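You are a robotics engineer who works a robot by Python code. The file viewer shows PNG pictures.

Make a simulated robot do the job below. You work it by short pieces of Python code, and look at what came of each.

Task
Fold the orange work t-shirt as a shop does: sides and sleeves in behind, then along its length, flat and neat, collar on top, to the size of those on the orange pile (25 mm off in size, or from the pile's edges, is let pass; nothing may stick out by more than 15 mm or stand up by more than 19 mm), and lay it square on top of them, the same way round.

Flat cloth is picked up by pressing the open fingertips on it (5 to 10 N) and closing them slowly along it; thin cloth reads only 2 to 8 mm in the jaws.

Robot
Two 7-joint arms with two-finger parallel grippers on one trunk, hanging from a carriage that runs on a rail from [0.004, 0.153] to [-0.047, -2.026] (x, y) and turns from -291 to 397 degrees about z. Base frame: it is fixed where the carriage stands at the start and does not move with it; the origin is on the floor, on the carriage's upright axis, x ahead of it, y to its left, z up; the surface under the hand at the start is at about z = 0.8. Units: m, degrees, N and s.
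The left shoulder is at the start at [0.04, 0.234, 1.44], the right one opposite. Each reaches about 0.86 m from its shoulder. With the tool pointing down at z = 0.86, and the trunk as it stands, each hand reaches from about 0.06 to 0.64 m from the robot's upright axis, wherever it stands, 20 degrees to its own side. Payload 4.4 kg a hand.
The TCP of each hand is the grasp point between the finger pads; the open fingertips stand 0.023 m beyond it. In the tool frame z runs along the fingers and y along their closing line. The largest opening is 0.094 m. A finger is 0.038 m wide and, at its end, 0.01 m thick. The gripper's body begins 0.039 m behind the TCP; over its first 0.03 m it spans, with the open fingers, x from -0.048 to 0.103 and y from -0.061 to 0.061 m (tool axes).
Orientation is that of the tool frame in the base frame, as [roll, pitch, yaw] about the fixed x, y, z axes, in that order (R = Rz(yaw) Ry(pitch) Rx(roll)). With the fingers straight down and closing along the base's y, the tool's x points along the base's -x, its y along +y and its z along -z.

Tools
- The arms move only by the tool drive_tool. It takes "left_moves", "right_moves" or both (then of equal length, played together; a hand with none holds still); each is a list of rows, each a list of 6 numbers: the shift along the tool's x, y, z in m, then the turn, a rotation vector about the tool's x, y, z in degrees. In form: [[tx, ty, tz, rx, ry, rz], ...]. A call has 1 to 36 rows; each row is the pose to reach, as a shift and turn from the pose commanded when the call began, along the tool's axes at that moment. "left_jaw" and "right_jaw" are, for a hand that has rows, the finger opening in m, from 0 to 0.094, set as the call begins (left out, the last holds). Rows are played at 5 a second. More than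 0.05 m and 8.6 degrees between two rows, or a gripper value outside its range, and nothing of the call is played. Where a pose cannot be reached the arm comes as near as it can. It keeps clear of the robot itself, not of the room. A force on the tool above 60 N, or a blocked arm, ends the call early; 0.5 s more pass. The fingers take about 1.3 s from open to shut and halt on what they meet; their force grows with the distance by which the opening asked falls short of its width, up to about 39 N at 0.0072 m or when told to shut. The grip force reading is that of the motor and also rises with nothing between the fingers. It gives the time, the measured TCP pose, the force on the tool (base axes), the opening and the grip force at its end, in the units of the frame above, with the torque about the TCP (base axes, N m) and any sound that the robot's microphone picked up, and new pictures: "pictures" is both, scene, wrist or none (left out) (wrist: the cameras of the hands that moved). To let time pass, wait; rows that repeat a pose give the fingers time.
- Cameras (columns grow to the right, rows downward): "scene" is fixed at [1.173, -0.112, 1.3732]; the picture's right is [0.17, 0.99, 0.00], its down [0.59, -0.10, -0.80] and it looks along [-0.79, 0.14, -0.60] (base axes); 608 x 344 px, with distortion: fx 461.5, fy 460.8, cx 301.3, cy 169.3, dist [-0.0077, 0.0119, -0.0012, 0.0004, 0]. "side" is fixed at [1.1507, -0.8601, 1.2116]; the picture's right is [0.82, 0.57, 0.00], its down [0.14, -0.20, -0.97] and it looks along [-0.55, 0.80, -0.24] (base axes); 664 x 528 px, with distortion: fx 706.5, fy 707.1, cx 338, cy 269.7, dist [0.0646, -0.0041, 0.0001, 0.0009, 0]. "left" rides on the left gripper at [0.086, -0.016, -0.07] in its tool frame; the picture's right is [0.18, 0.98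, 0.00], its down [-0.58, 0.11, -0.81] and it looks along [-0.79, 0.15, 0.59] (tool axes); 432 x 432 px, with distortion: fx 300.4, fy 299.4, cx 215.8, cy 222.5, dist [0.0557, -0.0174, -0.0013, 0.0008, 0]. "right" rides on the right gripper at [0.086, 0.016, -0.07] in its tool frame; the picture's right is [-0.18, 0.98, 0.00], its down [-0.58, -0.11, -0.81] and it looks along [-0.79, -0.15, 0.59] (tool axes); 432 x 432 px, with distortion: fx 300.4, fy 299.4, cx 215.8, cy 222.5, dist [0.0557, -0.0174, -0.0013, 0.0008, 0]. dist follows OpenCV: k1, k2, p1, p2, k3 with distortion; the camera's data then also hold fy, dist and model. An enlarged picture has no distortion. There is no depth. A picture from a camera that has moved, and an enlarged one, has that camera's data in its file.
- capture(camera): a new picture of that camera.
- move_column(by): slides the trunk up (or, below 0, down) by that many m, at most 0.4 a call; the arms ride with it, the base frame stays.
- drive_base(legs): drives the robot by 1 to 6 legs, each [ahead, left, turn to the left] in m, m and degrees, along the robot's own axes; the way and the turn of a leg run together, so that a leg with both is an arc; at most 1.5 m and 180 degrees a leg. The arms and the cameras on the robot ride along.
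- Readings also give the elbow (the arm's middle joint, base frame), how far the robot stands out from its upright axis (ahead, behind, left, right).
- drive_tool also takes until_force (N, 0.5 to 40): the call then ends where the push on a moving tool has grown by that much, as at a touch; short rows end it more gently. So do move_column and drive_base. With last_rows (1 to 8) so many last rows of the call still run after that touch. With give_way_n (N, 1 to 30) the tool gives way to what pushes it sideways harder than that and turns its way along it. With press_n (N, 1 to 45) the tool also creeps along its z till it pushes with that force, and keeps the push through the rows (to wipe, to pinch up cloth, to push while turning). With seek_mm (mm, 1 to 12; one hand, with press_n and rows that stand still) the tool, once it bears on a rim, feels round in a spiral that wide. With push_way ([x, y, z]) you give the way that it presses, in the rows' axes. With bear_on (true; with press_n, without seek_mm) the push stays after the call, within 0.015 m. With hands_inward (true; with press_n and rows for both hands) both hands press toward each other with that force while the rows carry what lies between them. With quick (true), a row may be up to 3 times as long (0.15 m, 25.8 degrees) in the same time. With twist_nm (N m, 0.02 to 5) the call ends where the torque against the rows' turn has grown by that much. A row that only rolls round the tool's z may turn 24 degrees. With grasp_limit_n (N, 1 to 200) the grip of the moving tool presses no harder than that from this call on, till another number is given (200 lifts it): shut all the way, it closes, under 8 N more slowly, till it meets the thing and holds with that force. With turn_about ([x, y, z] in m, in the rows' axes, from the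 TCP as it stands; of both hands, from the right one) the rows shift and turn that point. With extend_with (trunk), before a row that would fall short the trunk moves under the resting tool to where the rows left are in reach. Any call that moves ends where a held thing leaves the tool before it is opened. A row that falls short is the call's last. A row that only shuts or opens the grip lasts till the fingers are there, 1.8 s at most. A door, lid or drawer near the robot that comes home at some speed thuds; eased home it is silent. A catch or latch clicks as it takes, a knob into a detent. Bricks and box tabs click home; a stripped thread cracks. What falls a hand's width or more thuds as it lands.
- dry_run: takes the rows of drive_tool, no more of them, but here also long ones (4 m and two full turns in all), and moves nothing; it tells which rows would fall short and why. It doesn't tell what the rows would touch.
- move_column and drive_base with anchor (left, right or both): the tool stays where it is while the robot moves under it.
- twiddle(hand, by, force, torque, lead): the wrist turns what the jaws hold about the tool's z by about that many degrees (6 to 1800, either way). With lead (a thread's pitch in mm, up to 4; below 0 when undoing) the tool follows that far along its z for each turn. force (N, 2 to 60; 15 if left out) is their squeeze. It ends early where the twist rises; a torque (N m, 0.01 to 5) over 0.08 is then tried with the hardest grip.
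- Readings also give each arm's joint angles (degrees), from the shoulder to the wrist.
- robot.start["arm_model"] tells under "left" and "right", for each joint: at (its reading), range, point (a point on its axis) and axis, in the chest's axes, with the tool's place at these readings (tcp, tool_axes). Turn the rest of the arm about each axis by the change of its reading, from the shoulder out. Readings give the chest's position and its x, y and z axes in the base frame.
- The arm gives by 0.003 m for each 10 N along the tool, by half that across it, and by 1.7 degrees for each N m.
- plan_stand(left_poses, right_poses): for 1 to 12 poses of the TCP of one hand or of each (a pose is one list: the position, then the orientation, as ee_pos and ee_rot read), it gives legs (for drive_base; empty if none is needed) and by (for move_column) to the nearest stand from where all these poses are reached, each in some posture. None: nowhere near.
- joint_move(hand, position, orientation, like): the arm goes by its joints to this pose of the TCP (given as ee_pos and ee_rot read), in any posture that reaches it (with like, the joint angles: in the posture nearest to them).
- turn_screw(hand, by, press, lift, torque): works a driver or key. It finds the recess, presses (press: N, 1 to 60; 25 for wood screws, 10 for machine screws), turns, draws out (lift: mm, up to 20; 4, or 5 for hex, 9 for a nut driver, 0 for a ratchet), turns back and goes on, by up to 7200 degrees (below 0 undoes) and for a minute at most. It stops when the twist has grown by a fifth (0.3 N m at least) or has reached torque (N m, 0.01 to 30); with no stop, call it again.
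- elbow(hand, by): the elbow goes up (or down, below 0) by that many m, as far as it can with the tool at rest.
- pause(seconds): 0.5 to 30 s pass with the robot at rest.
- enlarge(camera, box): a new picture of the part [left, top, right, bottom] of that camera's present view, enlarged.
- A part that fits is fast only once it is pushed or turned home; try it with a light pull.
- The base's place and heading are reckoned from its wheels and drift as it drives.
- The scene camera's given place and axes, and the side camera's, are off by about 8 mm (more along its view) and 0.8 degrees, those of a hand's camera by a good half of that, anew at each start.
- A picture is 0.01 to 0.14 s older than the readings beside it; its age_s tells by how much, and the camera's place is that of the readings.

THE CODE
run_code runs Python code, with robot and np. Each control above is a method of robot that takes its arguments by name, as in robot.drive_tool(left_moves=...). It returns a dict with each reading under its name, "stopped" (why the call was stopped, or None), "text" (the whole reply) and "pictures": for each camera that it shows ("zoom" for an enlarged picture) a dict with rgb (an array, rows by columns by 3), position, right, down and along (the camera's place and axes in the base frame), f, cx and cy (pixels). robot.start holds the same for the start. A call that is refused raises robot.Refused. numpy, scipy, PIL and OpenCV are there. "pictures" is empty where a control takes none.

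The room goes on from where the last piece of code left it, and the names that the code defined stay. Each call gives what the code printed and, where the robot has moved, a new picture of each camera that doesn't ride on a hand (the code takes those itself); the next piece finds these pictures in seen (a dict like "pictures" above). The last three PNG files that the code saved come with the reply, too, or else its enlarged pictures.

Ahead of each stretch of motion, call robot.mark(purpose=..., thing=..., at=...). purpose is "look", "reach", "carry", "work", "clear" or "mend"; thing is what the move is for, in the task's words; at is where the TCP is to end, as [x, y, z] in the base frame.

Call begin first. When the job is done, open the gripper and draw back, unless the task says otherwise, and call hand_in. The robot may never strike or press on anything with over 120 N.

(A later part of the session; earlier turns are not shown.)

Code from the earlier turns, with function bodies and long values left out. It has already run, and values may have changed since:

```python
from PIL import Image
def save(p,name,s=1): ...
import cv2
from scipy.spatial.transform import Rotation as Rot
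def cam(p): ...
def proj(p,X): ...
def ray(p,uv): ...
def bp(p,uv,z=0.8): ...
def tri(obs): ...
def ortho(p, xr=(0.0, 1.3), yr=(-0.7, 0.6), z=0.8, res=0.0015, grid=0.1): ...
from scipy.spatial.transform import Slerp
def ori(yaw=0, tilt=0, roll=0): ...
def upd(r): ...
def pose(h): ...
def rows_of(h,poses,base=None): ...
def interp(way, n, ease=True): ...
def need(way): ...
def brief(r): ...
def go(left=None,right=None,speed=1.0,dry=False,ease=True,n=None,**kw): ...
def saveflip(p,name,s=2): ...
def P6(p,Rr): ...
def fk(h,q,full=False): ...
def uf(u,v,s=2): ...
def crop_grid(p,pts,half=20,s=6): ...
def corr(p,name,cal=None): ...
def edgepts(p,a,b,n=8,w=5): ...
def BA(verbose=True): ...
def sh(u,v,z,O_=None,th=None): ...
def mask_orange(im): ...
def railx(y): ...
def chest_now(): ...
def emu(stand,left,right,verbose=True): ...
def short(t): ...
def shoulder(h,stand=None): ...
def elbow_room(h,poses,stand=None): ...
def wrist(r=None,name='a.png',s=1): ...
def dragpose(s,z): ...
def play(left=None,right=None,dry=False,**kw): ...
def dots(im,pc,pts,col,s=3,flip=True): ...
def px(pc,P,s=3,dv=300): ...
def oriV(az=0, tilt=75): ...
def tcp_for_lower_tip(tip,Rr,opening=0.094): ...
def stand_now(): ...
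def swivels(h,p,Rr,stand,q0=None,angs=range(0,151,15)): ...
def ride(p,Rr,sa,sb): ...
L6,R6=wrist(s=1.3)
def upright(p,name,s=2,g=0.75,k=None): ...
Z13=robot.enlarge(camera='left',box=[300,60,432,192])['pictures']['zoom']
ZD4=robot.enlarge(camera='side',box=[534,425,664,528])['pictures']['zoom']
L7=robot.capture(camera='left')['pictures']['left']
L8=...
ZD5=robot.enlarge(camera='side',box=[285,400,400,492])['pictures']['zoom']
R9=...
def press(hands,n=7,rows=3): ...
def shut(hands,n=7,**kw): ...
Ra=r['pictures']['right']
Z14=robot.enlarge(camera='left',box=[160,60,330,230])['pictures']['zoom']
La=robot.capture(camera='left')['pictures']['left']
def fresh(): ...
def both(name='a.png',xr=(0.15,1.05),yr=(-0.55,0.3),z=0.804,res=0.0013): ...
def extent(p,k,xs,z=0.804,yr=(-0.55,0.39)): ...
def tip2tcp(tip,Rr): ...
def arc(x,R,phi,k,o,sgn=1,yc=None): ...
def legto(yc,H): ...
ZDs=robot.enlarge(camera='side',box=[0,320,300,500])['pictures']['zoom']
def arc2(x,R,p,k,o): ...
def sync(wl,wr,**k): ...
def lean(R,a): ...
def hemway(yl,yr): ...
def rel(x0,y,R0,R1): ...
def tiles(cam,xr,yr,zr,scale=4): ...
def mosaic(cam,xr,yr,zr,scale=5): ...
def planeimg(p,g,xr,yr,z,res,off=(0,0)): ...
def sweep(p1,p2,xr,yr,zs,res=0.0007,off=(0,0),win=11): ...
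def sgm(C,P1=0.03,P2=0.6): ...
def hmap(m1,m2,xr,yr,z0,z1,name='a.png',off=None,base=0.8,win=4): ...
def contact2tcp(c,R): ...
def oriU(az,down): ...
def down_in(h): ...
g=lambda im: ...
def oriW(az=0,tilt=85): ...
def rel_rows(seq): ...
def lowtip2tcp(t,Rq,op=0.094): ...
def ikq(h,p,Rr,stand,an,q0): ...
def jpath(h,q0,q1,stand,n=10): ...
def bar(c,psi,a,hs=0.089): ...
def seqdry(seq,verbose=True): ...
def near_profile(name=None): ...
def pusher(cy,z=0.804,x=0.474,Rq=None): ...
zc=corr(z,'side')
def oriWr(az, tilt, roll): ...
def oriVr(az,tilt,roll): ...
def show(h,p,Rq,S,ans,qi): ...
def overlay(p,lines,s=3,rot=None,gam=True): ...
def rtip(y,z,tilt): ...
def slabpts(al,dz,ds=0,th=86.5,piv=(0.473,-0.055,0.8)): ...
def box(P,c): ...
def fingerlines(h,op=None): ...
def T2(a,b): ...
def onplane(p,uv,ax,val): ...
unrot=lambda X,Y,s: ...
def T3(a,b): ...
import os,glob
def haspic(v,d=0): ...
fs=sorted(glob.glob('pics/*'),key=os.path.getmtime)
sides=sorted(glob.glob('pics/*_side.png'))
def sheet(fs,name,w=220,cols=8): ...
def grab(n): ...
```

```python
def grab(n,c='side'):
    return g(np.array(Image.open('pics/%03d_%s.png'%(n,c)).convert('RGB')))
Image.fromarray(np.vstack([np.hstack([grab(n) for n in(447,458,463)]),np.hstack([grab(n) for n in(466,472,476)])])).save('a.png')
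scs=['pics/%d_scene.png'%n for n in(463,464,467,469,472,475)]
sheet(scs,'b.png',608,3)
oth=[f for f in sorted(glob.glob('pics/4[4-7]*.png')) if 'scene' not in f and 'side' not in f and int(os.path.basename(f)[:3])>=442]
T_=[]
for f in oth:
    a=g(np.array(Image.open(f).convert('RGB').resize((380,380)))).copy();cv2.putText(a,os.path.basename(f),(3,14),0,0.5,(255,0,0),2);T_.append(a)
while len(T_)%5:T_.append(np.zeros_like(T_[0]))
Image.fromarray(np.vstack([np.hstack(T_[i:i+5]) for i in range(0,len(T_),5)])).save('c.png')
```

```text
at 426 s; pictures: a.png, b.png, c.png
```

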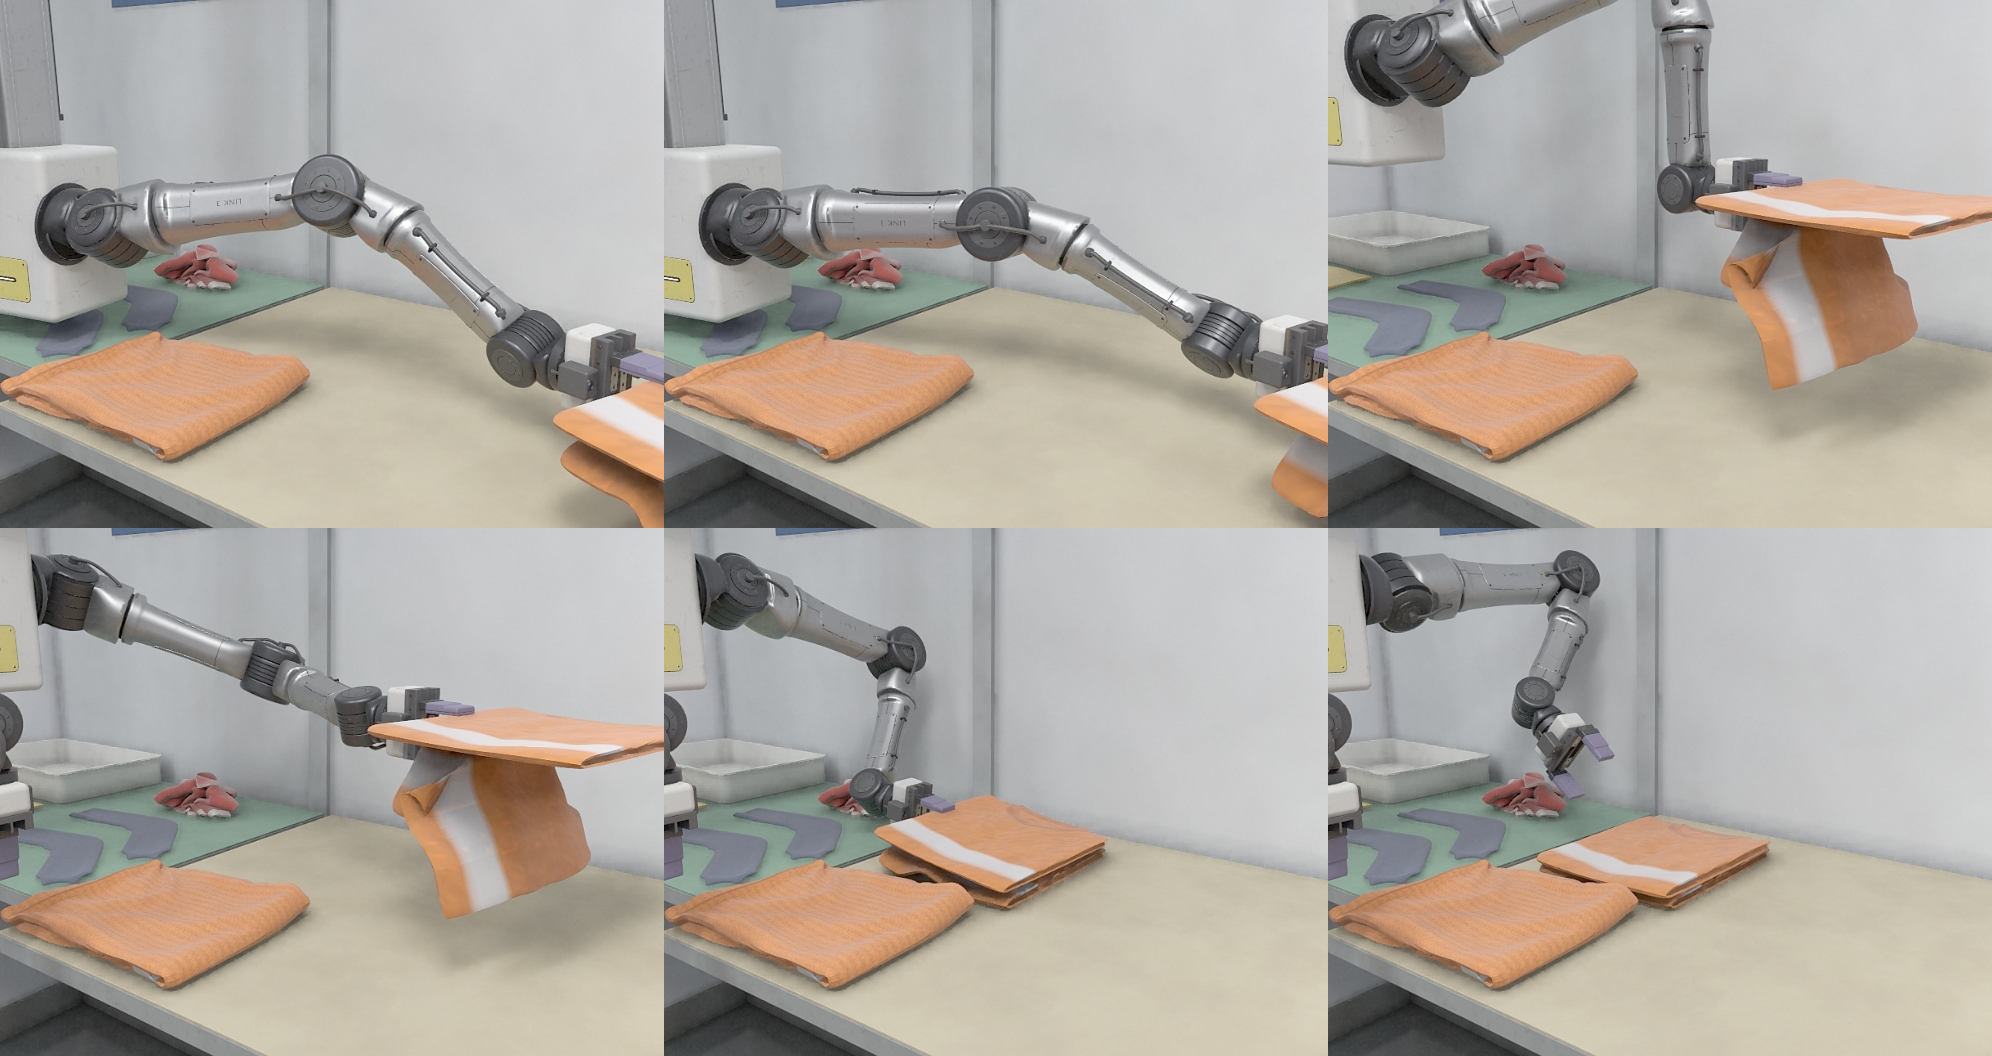

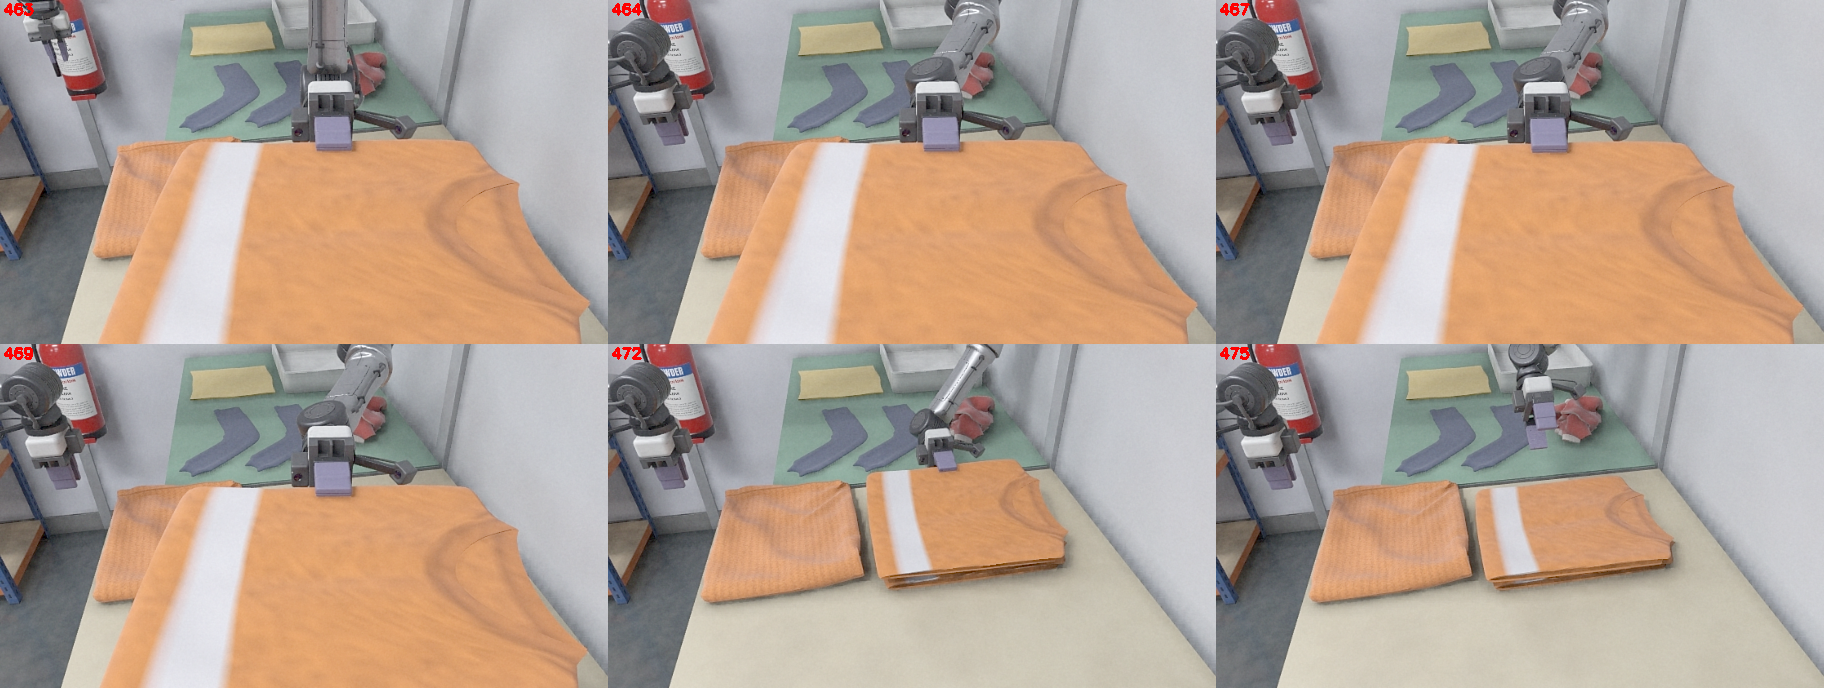

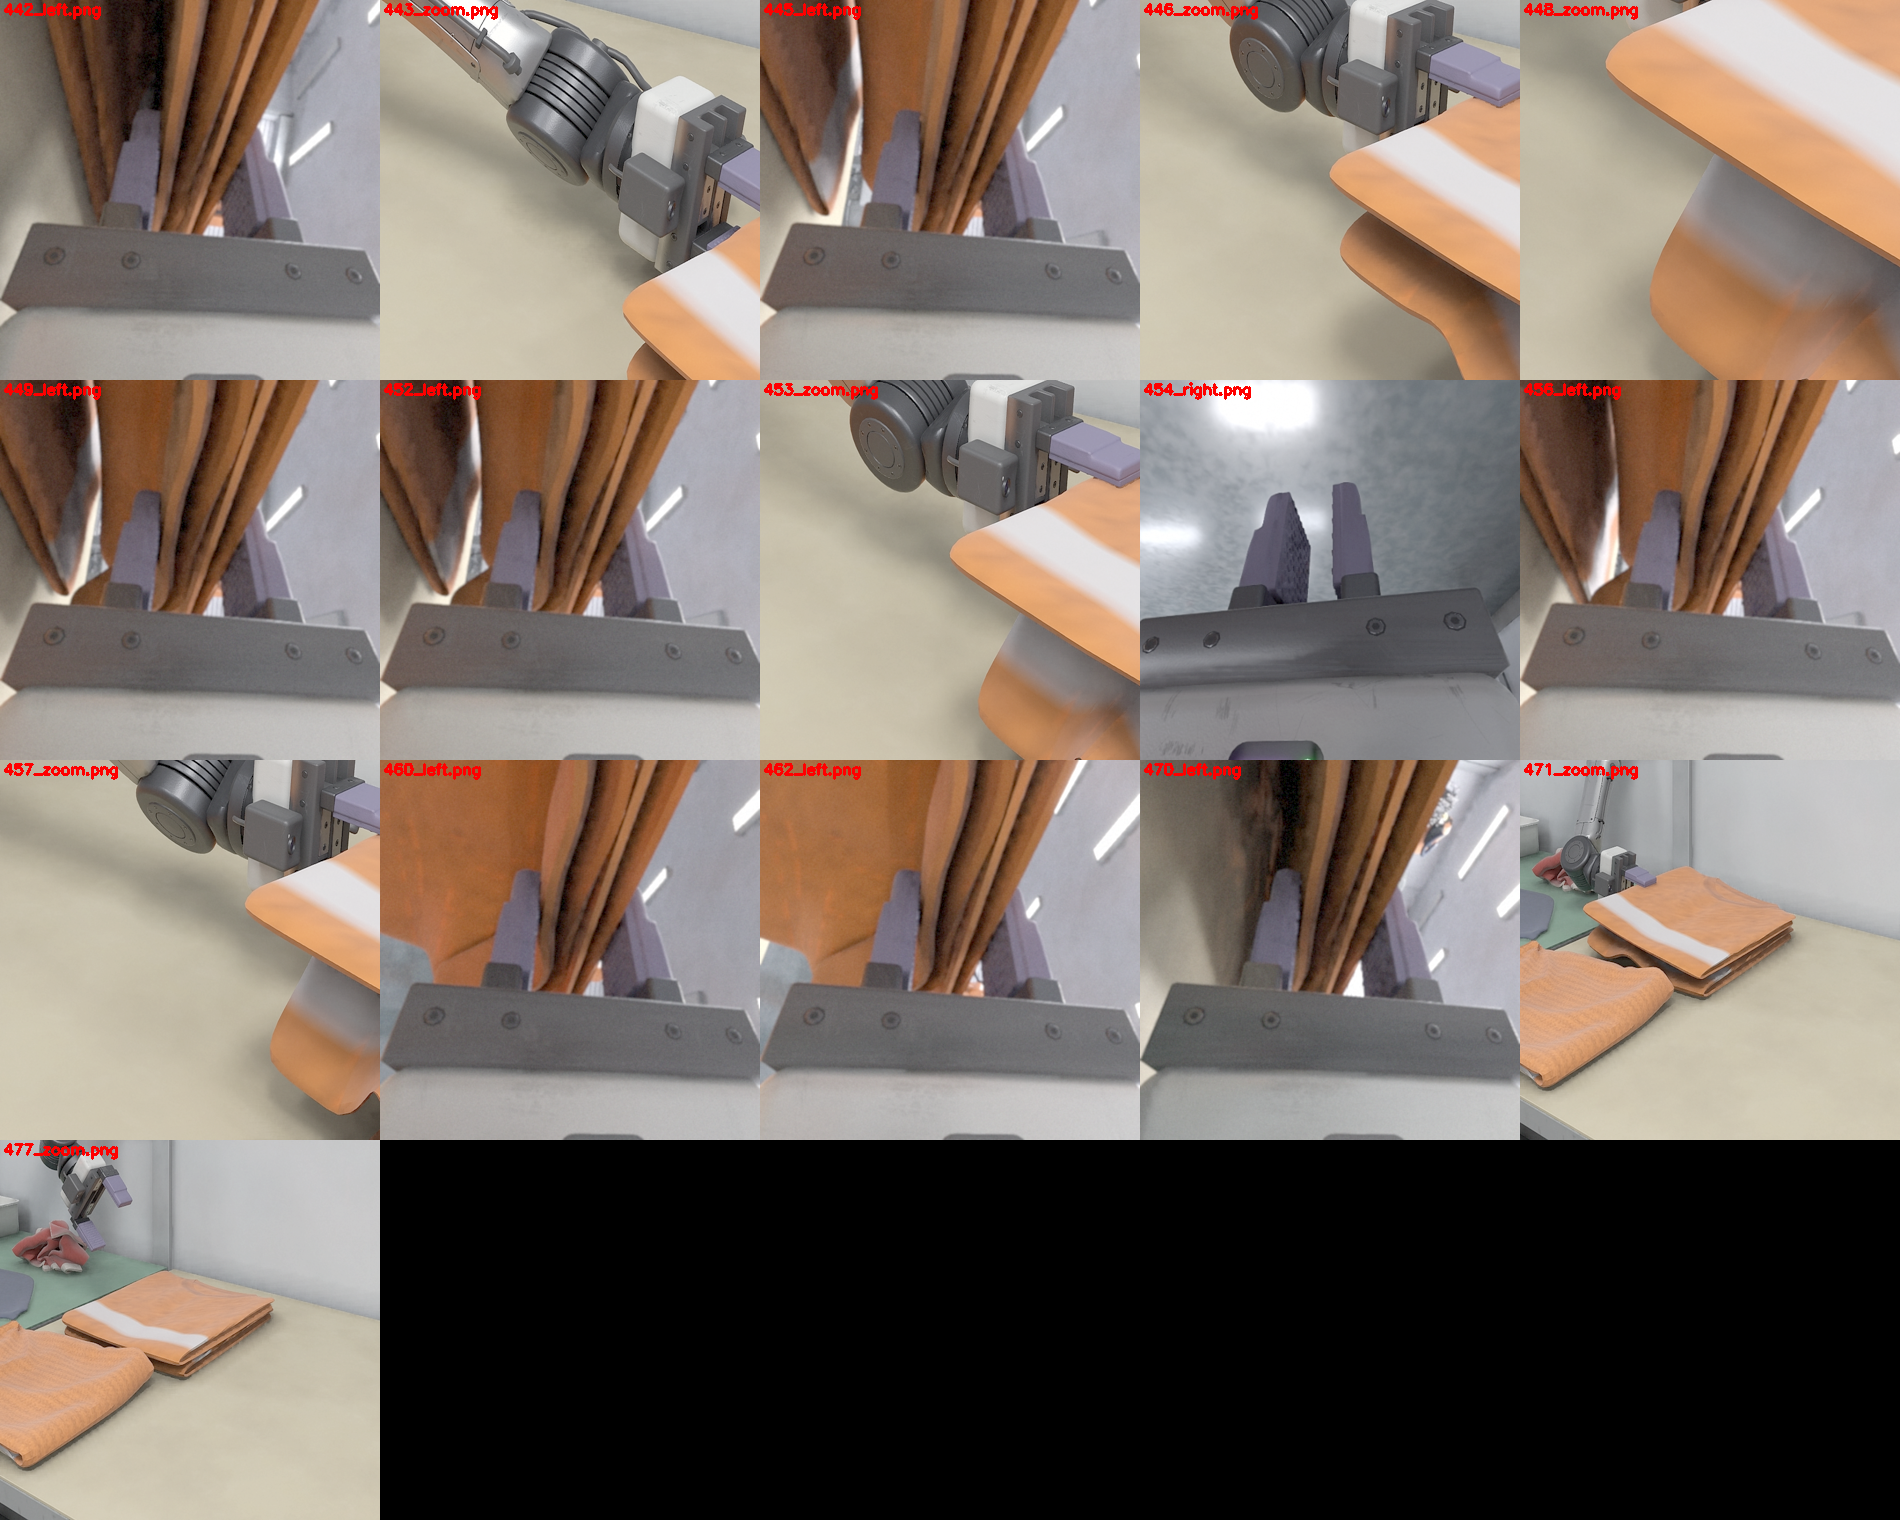

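```python
pl,Rl=pose('left');pr,Rr_=pose('right')
def rt(y,z,tilt,x=0.455):
    Rq=oriV(86.5,tilt);up=Rq.apply([0,1,0]);up*=np.sign(up[2])
    return (np.array([x,y,z])-Rq.apply([0,0,0.023])+0.047*up,Rq)
kp=[(-0.380,0.8645,83),(-0.3805,0.862,83.3),(-0.382,0.855,84),(-0.384,0.846,85),(-0.387,0.836,86),(-0.392,0.826,87),(-0.398,0.819,88),(-0.405,0.814,88),(-0.413,0.811,88),(-0.424,0.810,88),(-0.44,0.811,88),(-0.465,0.816,87)]
R1=[rt(*k,x=0.4532+0.002*min(i,6)/6) for i,k in enumerate(kp)]
Rpark=oriV(60,70)
R1+=interp([R1[-1],(np.array((0.45,-0.60,0.91)),oriV(80,80)),(np.array((0.47,-0.80,1.02)),Rpark)],11,ease=False)
RH=ori(-7.5,0,-20)
sl=Slerp([0,1],Rot.concatenate([Rl,RH]))
L1_=[(pl+np.array([-0.022,0.001,0.001]),Rl),(pl+np.array([-0.048,0.003,0.008]),Rl)]
L1_+=interp([L1_[-1],(np.array((0.285,-0.20,0.93)),sl(0.15)),(np.array((0.33,-0.07,0.95)),sl(0.65)),(np.array((0.405,-0.01,0.90)),RH)],len(R1)-2)
print(len(R1),elbow_room('left',L1_),elbow_room('right',R1))
play(L1_,R1,dry=True)
for az in(55,65):
  print('pick az',az);show('left',np.array((0.441,-0.414,0.842)),oriV(az,90),stand_now(),(10,30,50,70,90),[0,30,0,90,100,-40,40])
```

```text
23 reach max 0.663, elbow y max -0.031, z min 0.878 reach max 0.600, elbow y max -0.524, z min 0.879
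every row is in reach
pick az 55
  an 10 [ 10.   1. -41.  81.  97.  82.   3.] elbow [ 0.058 -0.402  0.889] err 0.0
  an 30 [ 19.   9. -58.  81. 111.  95.   6.] elbow [ 0.097 -0.347  0.905] err 0.0
  an 50 [ 30.  13. -76.  81. 127. 107.  13.] elbow [ 0.146 -0.308  0.937] err 0.0
  an 70 [ 42.  14. -95.  81. 146. 117.  24.] elbow [ 0.199 -0.29   0.979] err 0.0
  an 90 [  54.   11. -114.   81.  168.  122.   38.] elbow [ 0.249 -0.296  1.027] err 0.0
pick az 65
  an 10 [ 13.  -2. -41.  75.  97.  92.   4.] elbow [ 0.084 -0.416  0.896] err 0.0
  an 30 [ 22.   5. -58.  75. 113. 105.   7.] elbow [ 0.12  -0.365  0.912] err 0.0
  an 50 [ 32.  10. -76.  75. 131. 116.  15.] elbow [ 0.165 -0.329  0.942] err 0.0
  an 70 [ 44.  11. -95.  75. 152. 124.  26.] elbow [ 0.213 -0.312  0.982] err 0.0
  an 90 [  55.    8. -113.   75.  176.  127.   42.] elbow [ 0.258 -0.318  1.028] err 0.0
at 426 s; pictures: scene, side
```

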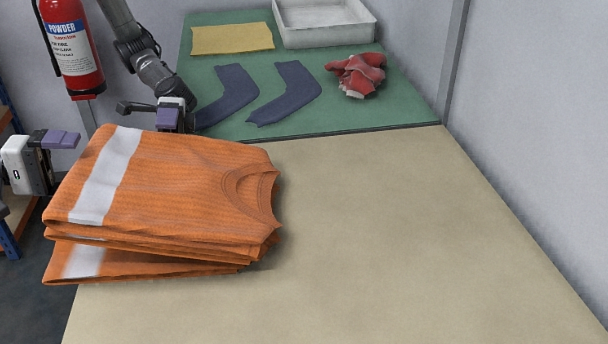

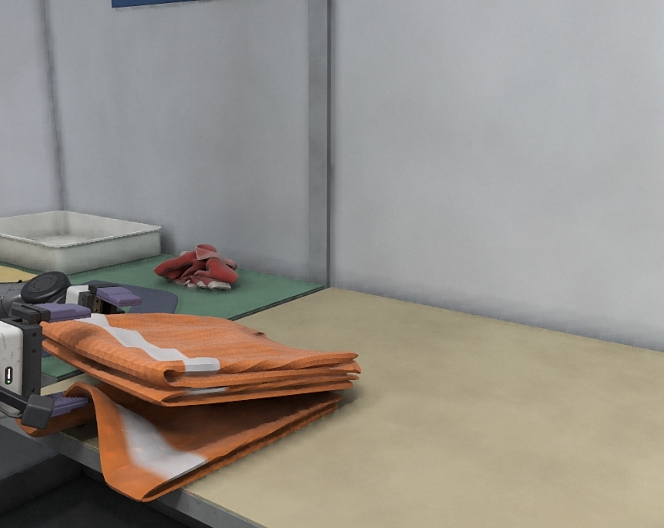

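```python
robot.mark(purpose='mend',thing='orange pile',at=[0.405,-0.01,0.90])
r=play(L1_,R1,left_jaw=0.0,pictures='wrist')
W=wrist(r,'b.png',1.5)
```

```text
stopped: None t 431.1
left [0.4062, -0.0092, 0.8996] [-159.9, 0.4, 172.1] F [0.3, 0.1, 0.8] open 0.0 grip 30.7 q [46.9, 45.5, -32.1, 48.7, 70.6, -97.6, -31.2] elb [0.127, -0.109, 1.085]
right [0.469, -0.7992, 1.0198] [-110.0, 0.1, -29.8] F [0.8, 0.2, 5.3] open 0.094 grip 0.1 q [86.7, 77.0, -121.4, 127.3, 120.5, 10.4, -140.2] elb [0.265, -1.189, 1.231]
base [-0.0141, -0.6422, 12.7] chest [-0.0145, -0.6443, 1.2535]
at 431 s; pictures: scene, side, b.png
```

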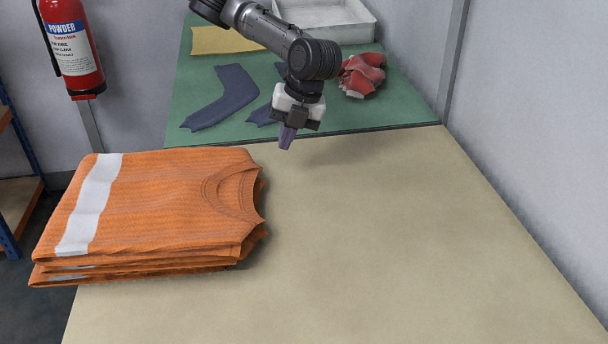

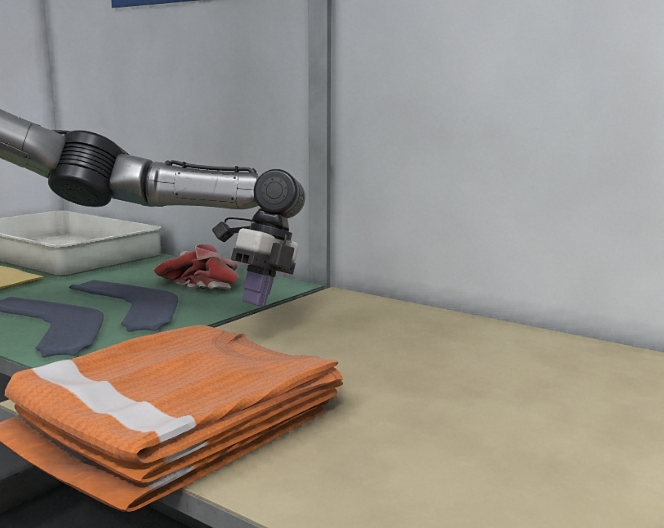

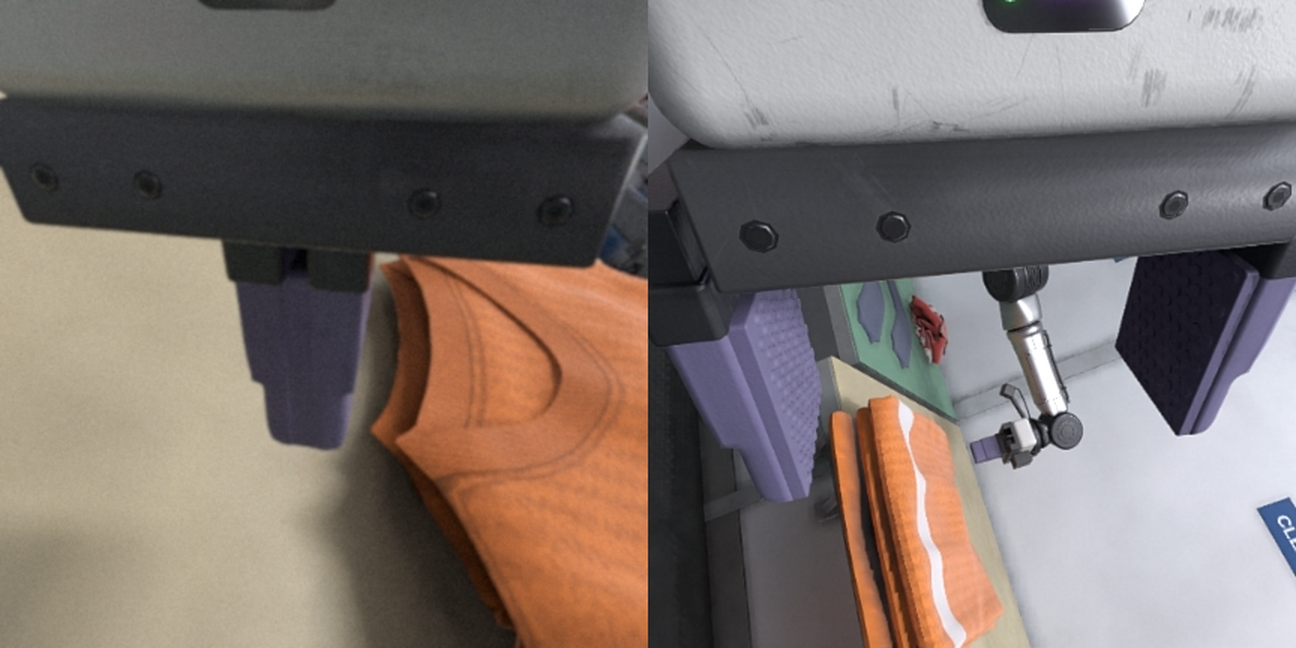

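```python
F=fresh()
zs_=robot.enlarge(camera='side',box=[0,290,360,528])['pictures']['zoom']
zc_=robot.enlarge(camera='scene',box=[10,130,300,300])['pictures']['zoom']
zs2=corr(zs_,'side');zc2=corr(zc_,'scene')
Image.fromarray(g(zs_['rgb'])).resize((zs_['rgb'].shape[1]*2,zs_['rgb'].shape[0]*2),Image.LANCZOS).save('a.png')
Image.fromarray(g(zc_['rgb'])).resize((zc_['rgb'].shape[1]*2,zc_['rgb'].shape[0]*2),Image.LANCZOS).save('b.png')
zr=robot.enlarge(camera='right',box=[180,0,340,190])['pictures']['zoom']
Image.fromarray(overlay(zr,[],2.5,-1)).save('c.png')
```

```text
at 431 s; pictures: a.png, b.png, c.png
```

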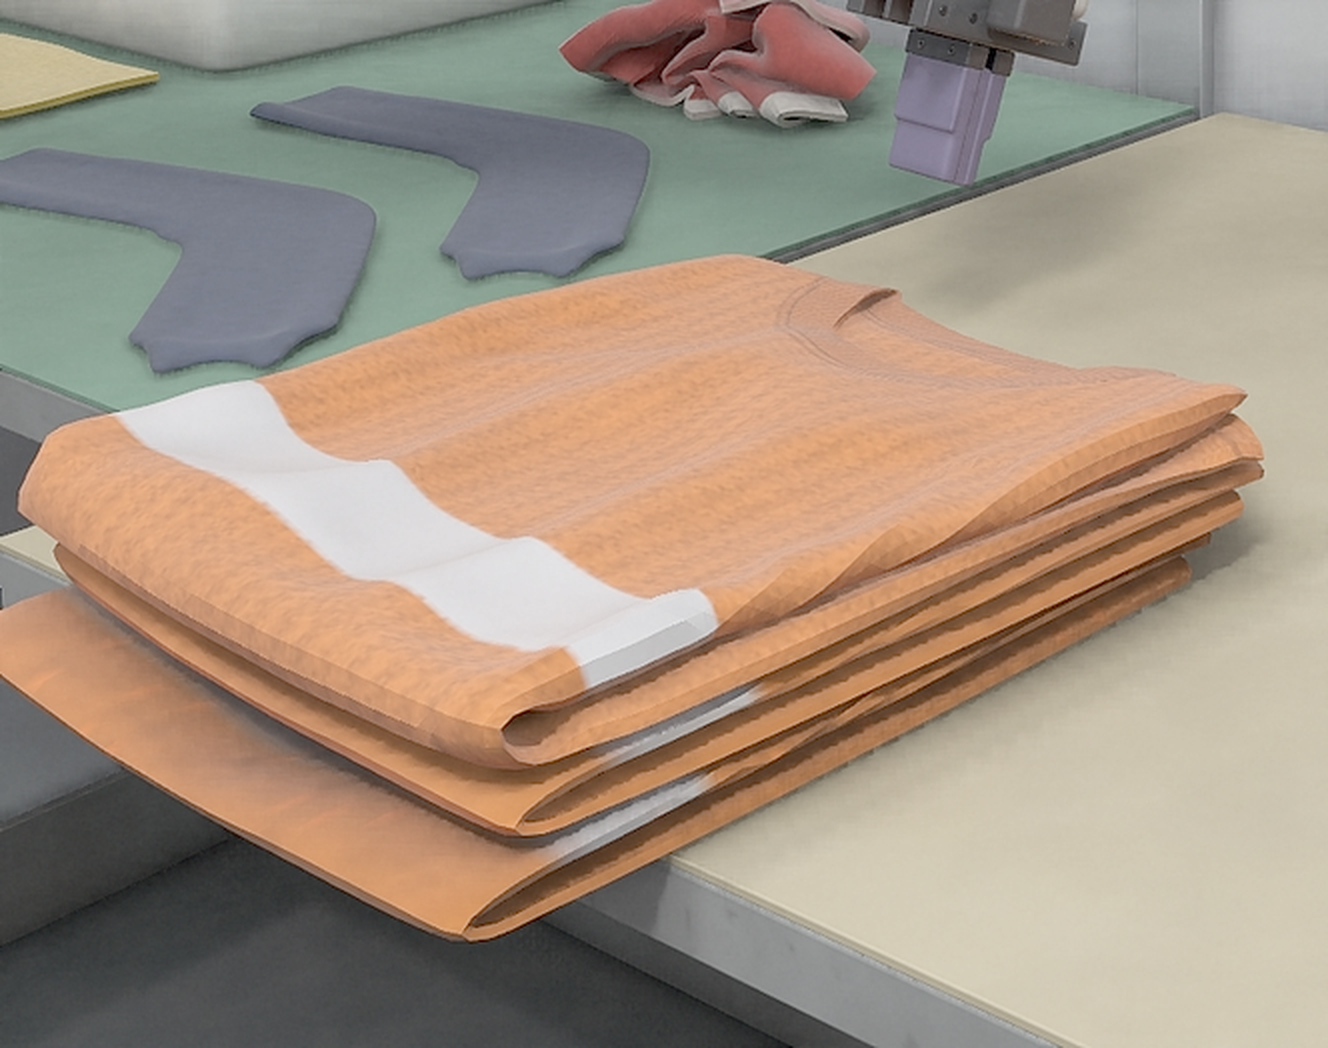

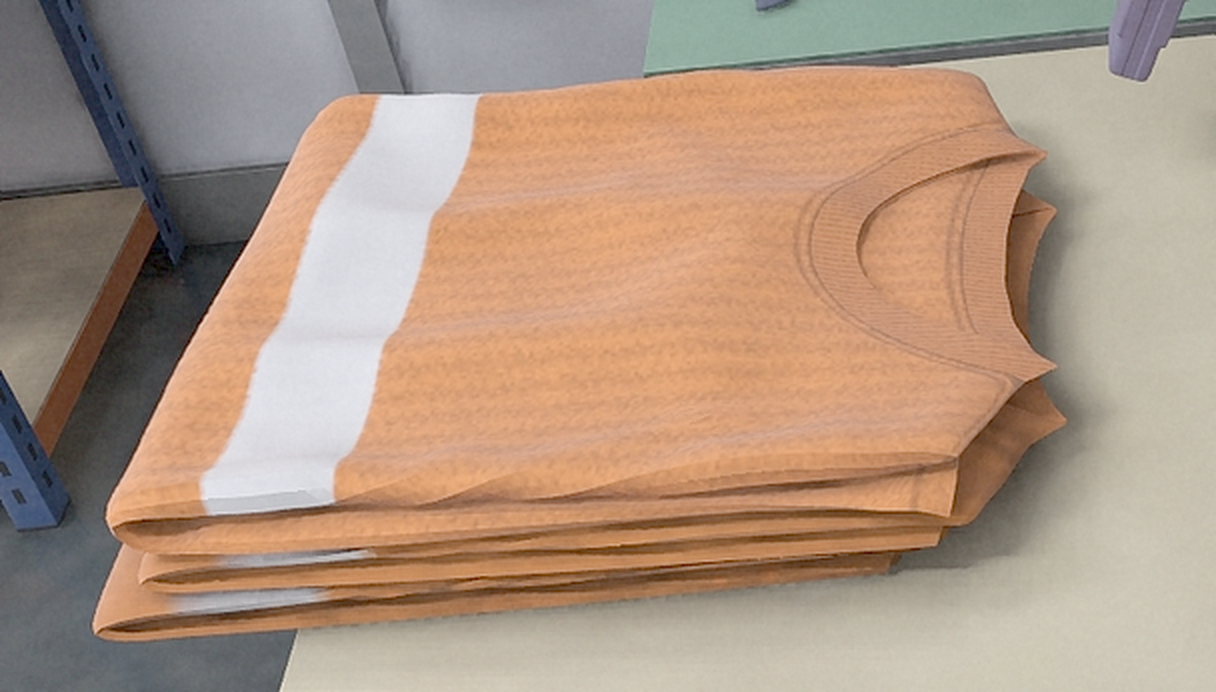

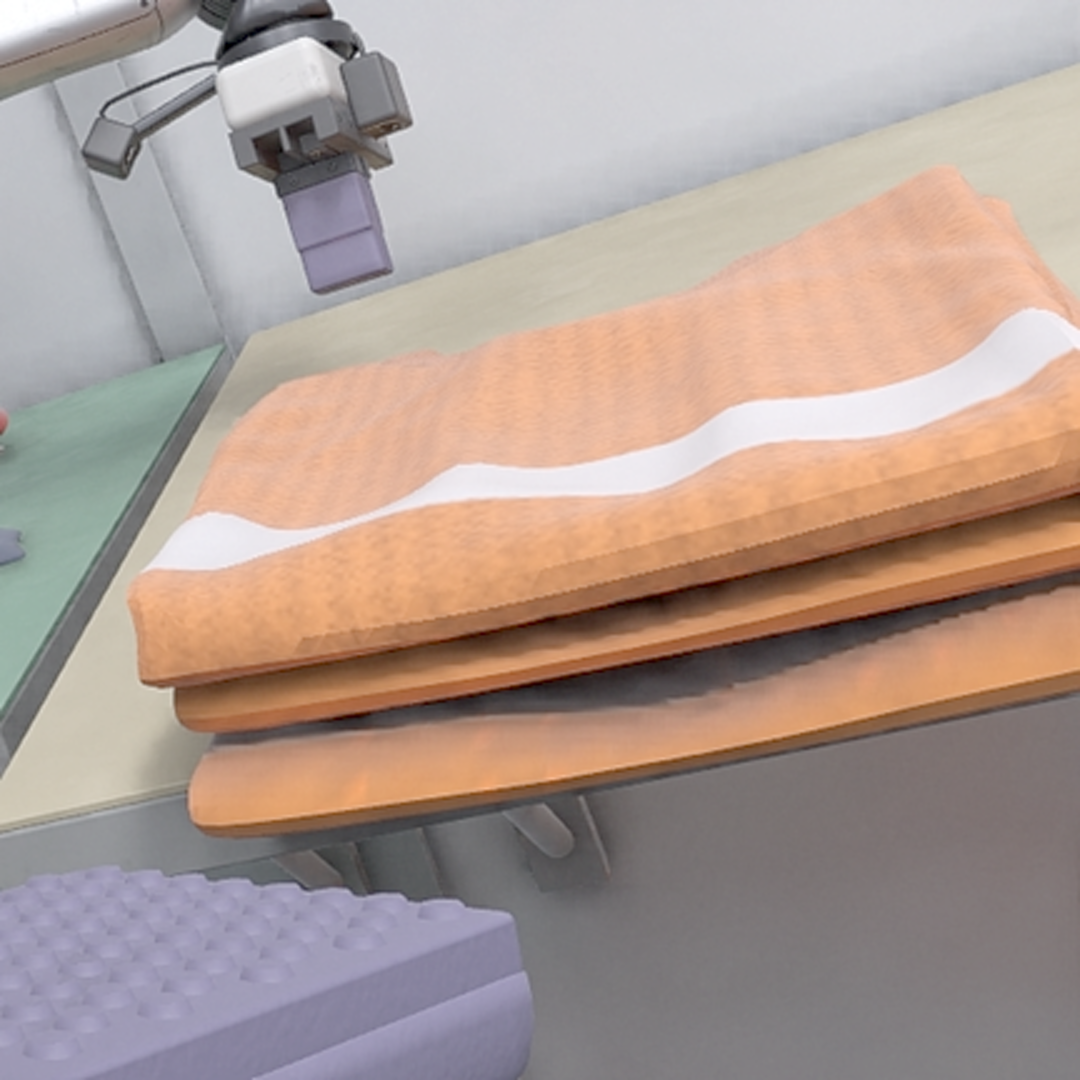

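```python
print('M fold-far',T2((466,927),(95,628)))
print('T fold-far',T2((521,822),(140,578)))
print('shirt fold-far',T2((503,735),(108,517)))
print('T shoulder-far top',T2((1263,470),(965,522)))
print('T shoulder-far low',T2((1241,505),(938,540)))
print('shirt shoulder-far',T2((1247,396),(957,458)))
print('shirt hem-far',T2((1263,458),(952,514)))
print('M shoulder-far low',T2((1190,568),(892,568)))
for nm,uv,z_ in(('shirt collar near',(1047,155),0.852),('shirt collar far',(1057,368),0.852),('T collar near',(1056,210),0.836),('T collar far',(1068,422),0.836)):
    print(nm,bp(zc2,np.array([uv])/2-0.25,z_).round(4))
print('shirt collar near tri',T2((896,291),(1047,155)))
def side_by(n1,n2):
    a=Image.open('pics/%d_scene.png'%n1).crop((20,120,310,300)).resize((1160,720),Image.LANCZOS);return g(np.array(a.convert('RGB')))
print(sorted(glob.glob('pics/6[3-7]*_scene.png')))
Image.fromarray(np.vstack([side_by(654,0),g(np.array(Image.fromarray(F['scene']['rgb']).crop((20,120,310,300)).resize((1160,720),Image.LANCZOS)))])).save('a.png')
```

```text
M fold-far (array([ 0.621 , -0.4552,  0.8117]), np.float64(0.4))
T fold-far (array([ 0.6182, -0.4329,  0.8318]), np.float64(0.9))
shirt fold-far (array([ 0.6147, -0.4354,  0.8597]), np.float64(3.6))
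T shoulder-far top (array([ 0.6524, -0.12  ,  0.8354]), np.float64(0.7))
T shoulder-far low (array([ 0.6505, -0.1313,  0.8254]), np.float64(0.5))
shirt shoulder-far (array([ 0.6448, -0.1199,  0.8624]), np.float64(0.3))
shirt hem-far (array([ 0.6549, -0.1244,  0.8426]), np.float64(0.0))
M shoulder-far low (array([ 0.6428, -0.1513,  0.806 ]), np.float64(1.2))
shirt collar near [[ 0.4397 -0.0629  0.852 ]]
shirt collar far [[ 0.5905 -0.0756  0.852 ]]
T collar near [[ 0.4627 -0.0622  0.836 ]]
T collar far [[ 0.6064 -0.0739  0.836 ]]
shirt collar near tri (array([ 0.4238, -0.062 ,  0.8413]), np.float64(0.6))
['pics/647_scene.png', 'pics/652_scene.png', 'pics/654_scene.png', 'pics/657_scene.png', 'pics/658_scene.png', 'pics/662_scene.png', 'pics/663_scene.png', 'pics/670_scene.png', 'pics/672_scene.png', 'pics/673_scene.png']
at 431 s; pictures: a.png
```

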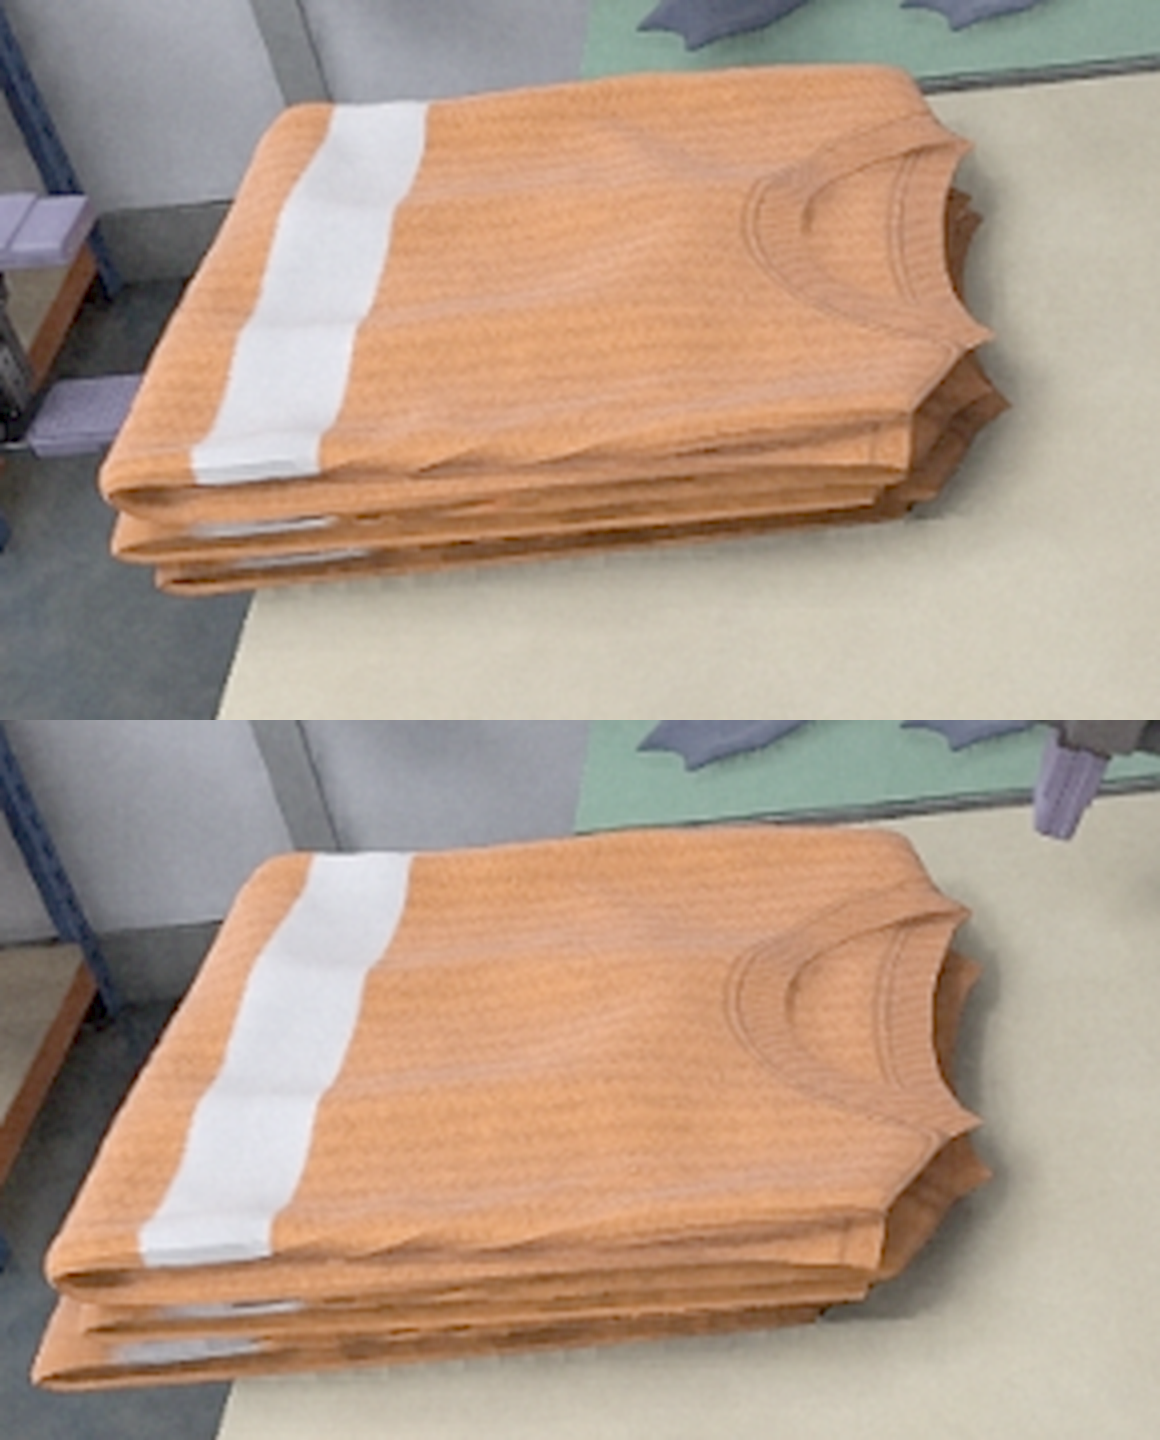

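```python
def fing(c,th,z=0.8095,tl=20):
    # slab-side tip edge of the shut fingers at c; th = outward normal of the face that is pushed
    Rq=ori(th-90,0,-tl);n_=np.array([np.cos(np.radians(th)),np.sin(np.radians(th)),0])
    s=-1 if Rq.apply([0,1,0])@n_>0 else 1
    return (np.array([c[0],c[1],z])-Rq.apply([0,s*0.010,0.023]),Rq)
def rz(a): return np.array([[np.cos(np.radians(a)),-np.sin(np.radians(a))],[np.sin(np.radians(a)),np.cos(np.radians(a))]])
C0=np.array([0.496,-0.2665]);TH0=86
def sl2w(p,C=C0,th=TH0): return C+rz(th-90)@np.array(p)
COR=sl2w(0.063*np.array([np.cos(np.radians(-20)),np.sin(np.radians(-20))]))
c0=sl2w((-0.108,0.179));print(COR,c0)
arc=lambda a:fing(COR+rz(a)@(c0-COR),TH0+a)
pl,Rl=pose('left')
A_=interp([(pl,Rl),fing((0.47,-0.035),84,0.83),fing((0.490,-0.047),84)],6)
B_=interp([A_[-1],fing((0.4865,-0.0860),86)],5)
C_=interp([B_[-1],fing((0.478,-0.077),86),fing(sl2w((-0.104,0.188)),86),fing(sl2w((-0.108,0.184)),86)],6)
D_=[arc(a) for a in(0,2,5,8.5,12,15.5,19,22,24.5,26)]
Lp=A_+B_+C_+D_
print(len(Lp),elbow_room('left',Lp+[arc(55)]))
if play(Lp,None,dry=True):
    robot.mark(purpose='work',thing='orange pile',at=[float(v) for v in arc(54)[0]])
    r=play(Lp,None,pictures='wrist')
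    W=wrist(r,'b.png',1.5)
```

```text
[ 0.55355336 -0.29212441] [ 0.40074949 -0.08040234]
27 reach max 0.734, elbow y max -0.045, z min 0.878
left hand would fall short: row 4, 5, 6, 7, 8, 9, 10, 11, 12 (row 4: the arm is stretched; short by 0.022 m and 1.0 degrees; another posture of the arm reaches the last pose; with extend_with the robot looks for a place from which the rows are in reach)
at 431 s; pictures: scene, side
```

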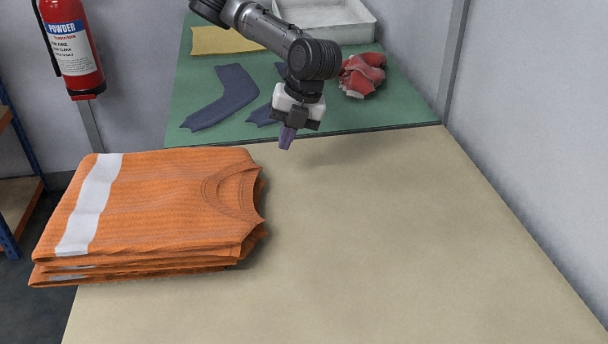

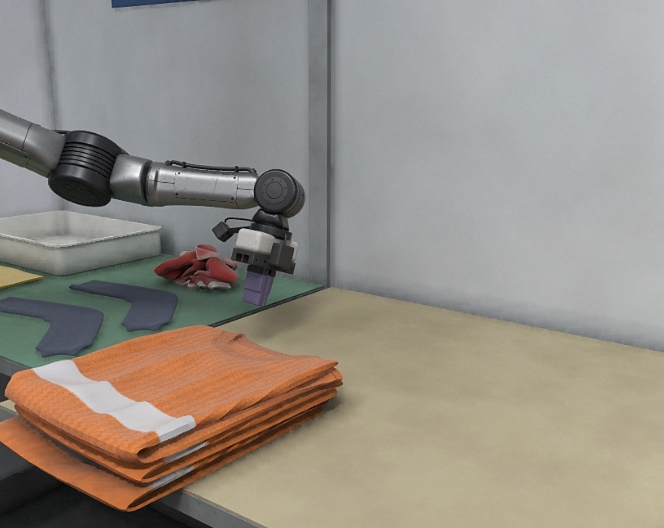

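```python
A_=interp([(pl,Rl),fing((0.46,-0.038),84,0.83,6),fing((0.486,-0.047),84,0.807,2)],6)
B_=interp([A_[-1],fing((0.483,-0.0858),86,0.807,2)],5)
C_=interp([B_[-1],fing((0.475,-0.077),86,0.808,5),fing(sl2w((-0.104,0.188)),86),fing(sl2w((-0.108,0.184)),86)],6)
Lp=A_+B_+C_+D_
print(len(Lp),elbow_room('left',Lp+[arc(55)]))
if play(Lp,None,dry=True):
    robot.mark(purpose='work',thing='orange pile',at=[float(v) for v in arc(54)[0]])
    r=play(Lp,None,pictures='wrist')
    W=wrist(r,'b.png',1.5)
```

```text
27 reach max 0.690, elbow y max -0.045, z min 0.878
every row is in reach
stopped: None t 437.0
left [0.3182, -0.1538, 0.8283] [-160.0, 0.0, -157.9] F [-0.5, 1.1, 0.9] open 0.0 grip 30.6 q [9.5, 52.0, -20.4, 94.3, 70.4, -77.8, 22.3] elb [-0.027, -0.111, 1.023]
right [0.4692, -0.7994, 1.0197] [-109.9, 0.1, -29.8] F [-0.3, -0.1, 4.2] open 0.094 grip 0.1 q [86.5, 76.9, -121.3, 127.3, 120.2, 10.5, -140.0] elb [0.265, -1.189, 1.231]
base [-0.0141, -0.6423, 12.7] chest [-0.0144, -0.6445, 1.254]
at 437 s; pictures: scene, side, b.png
```

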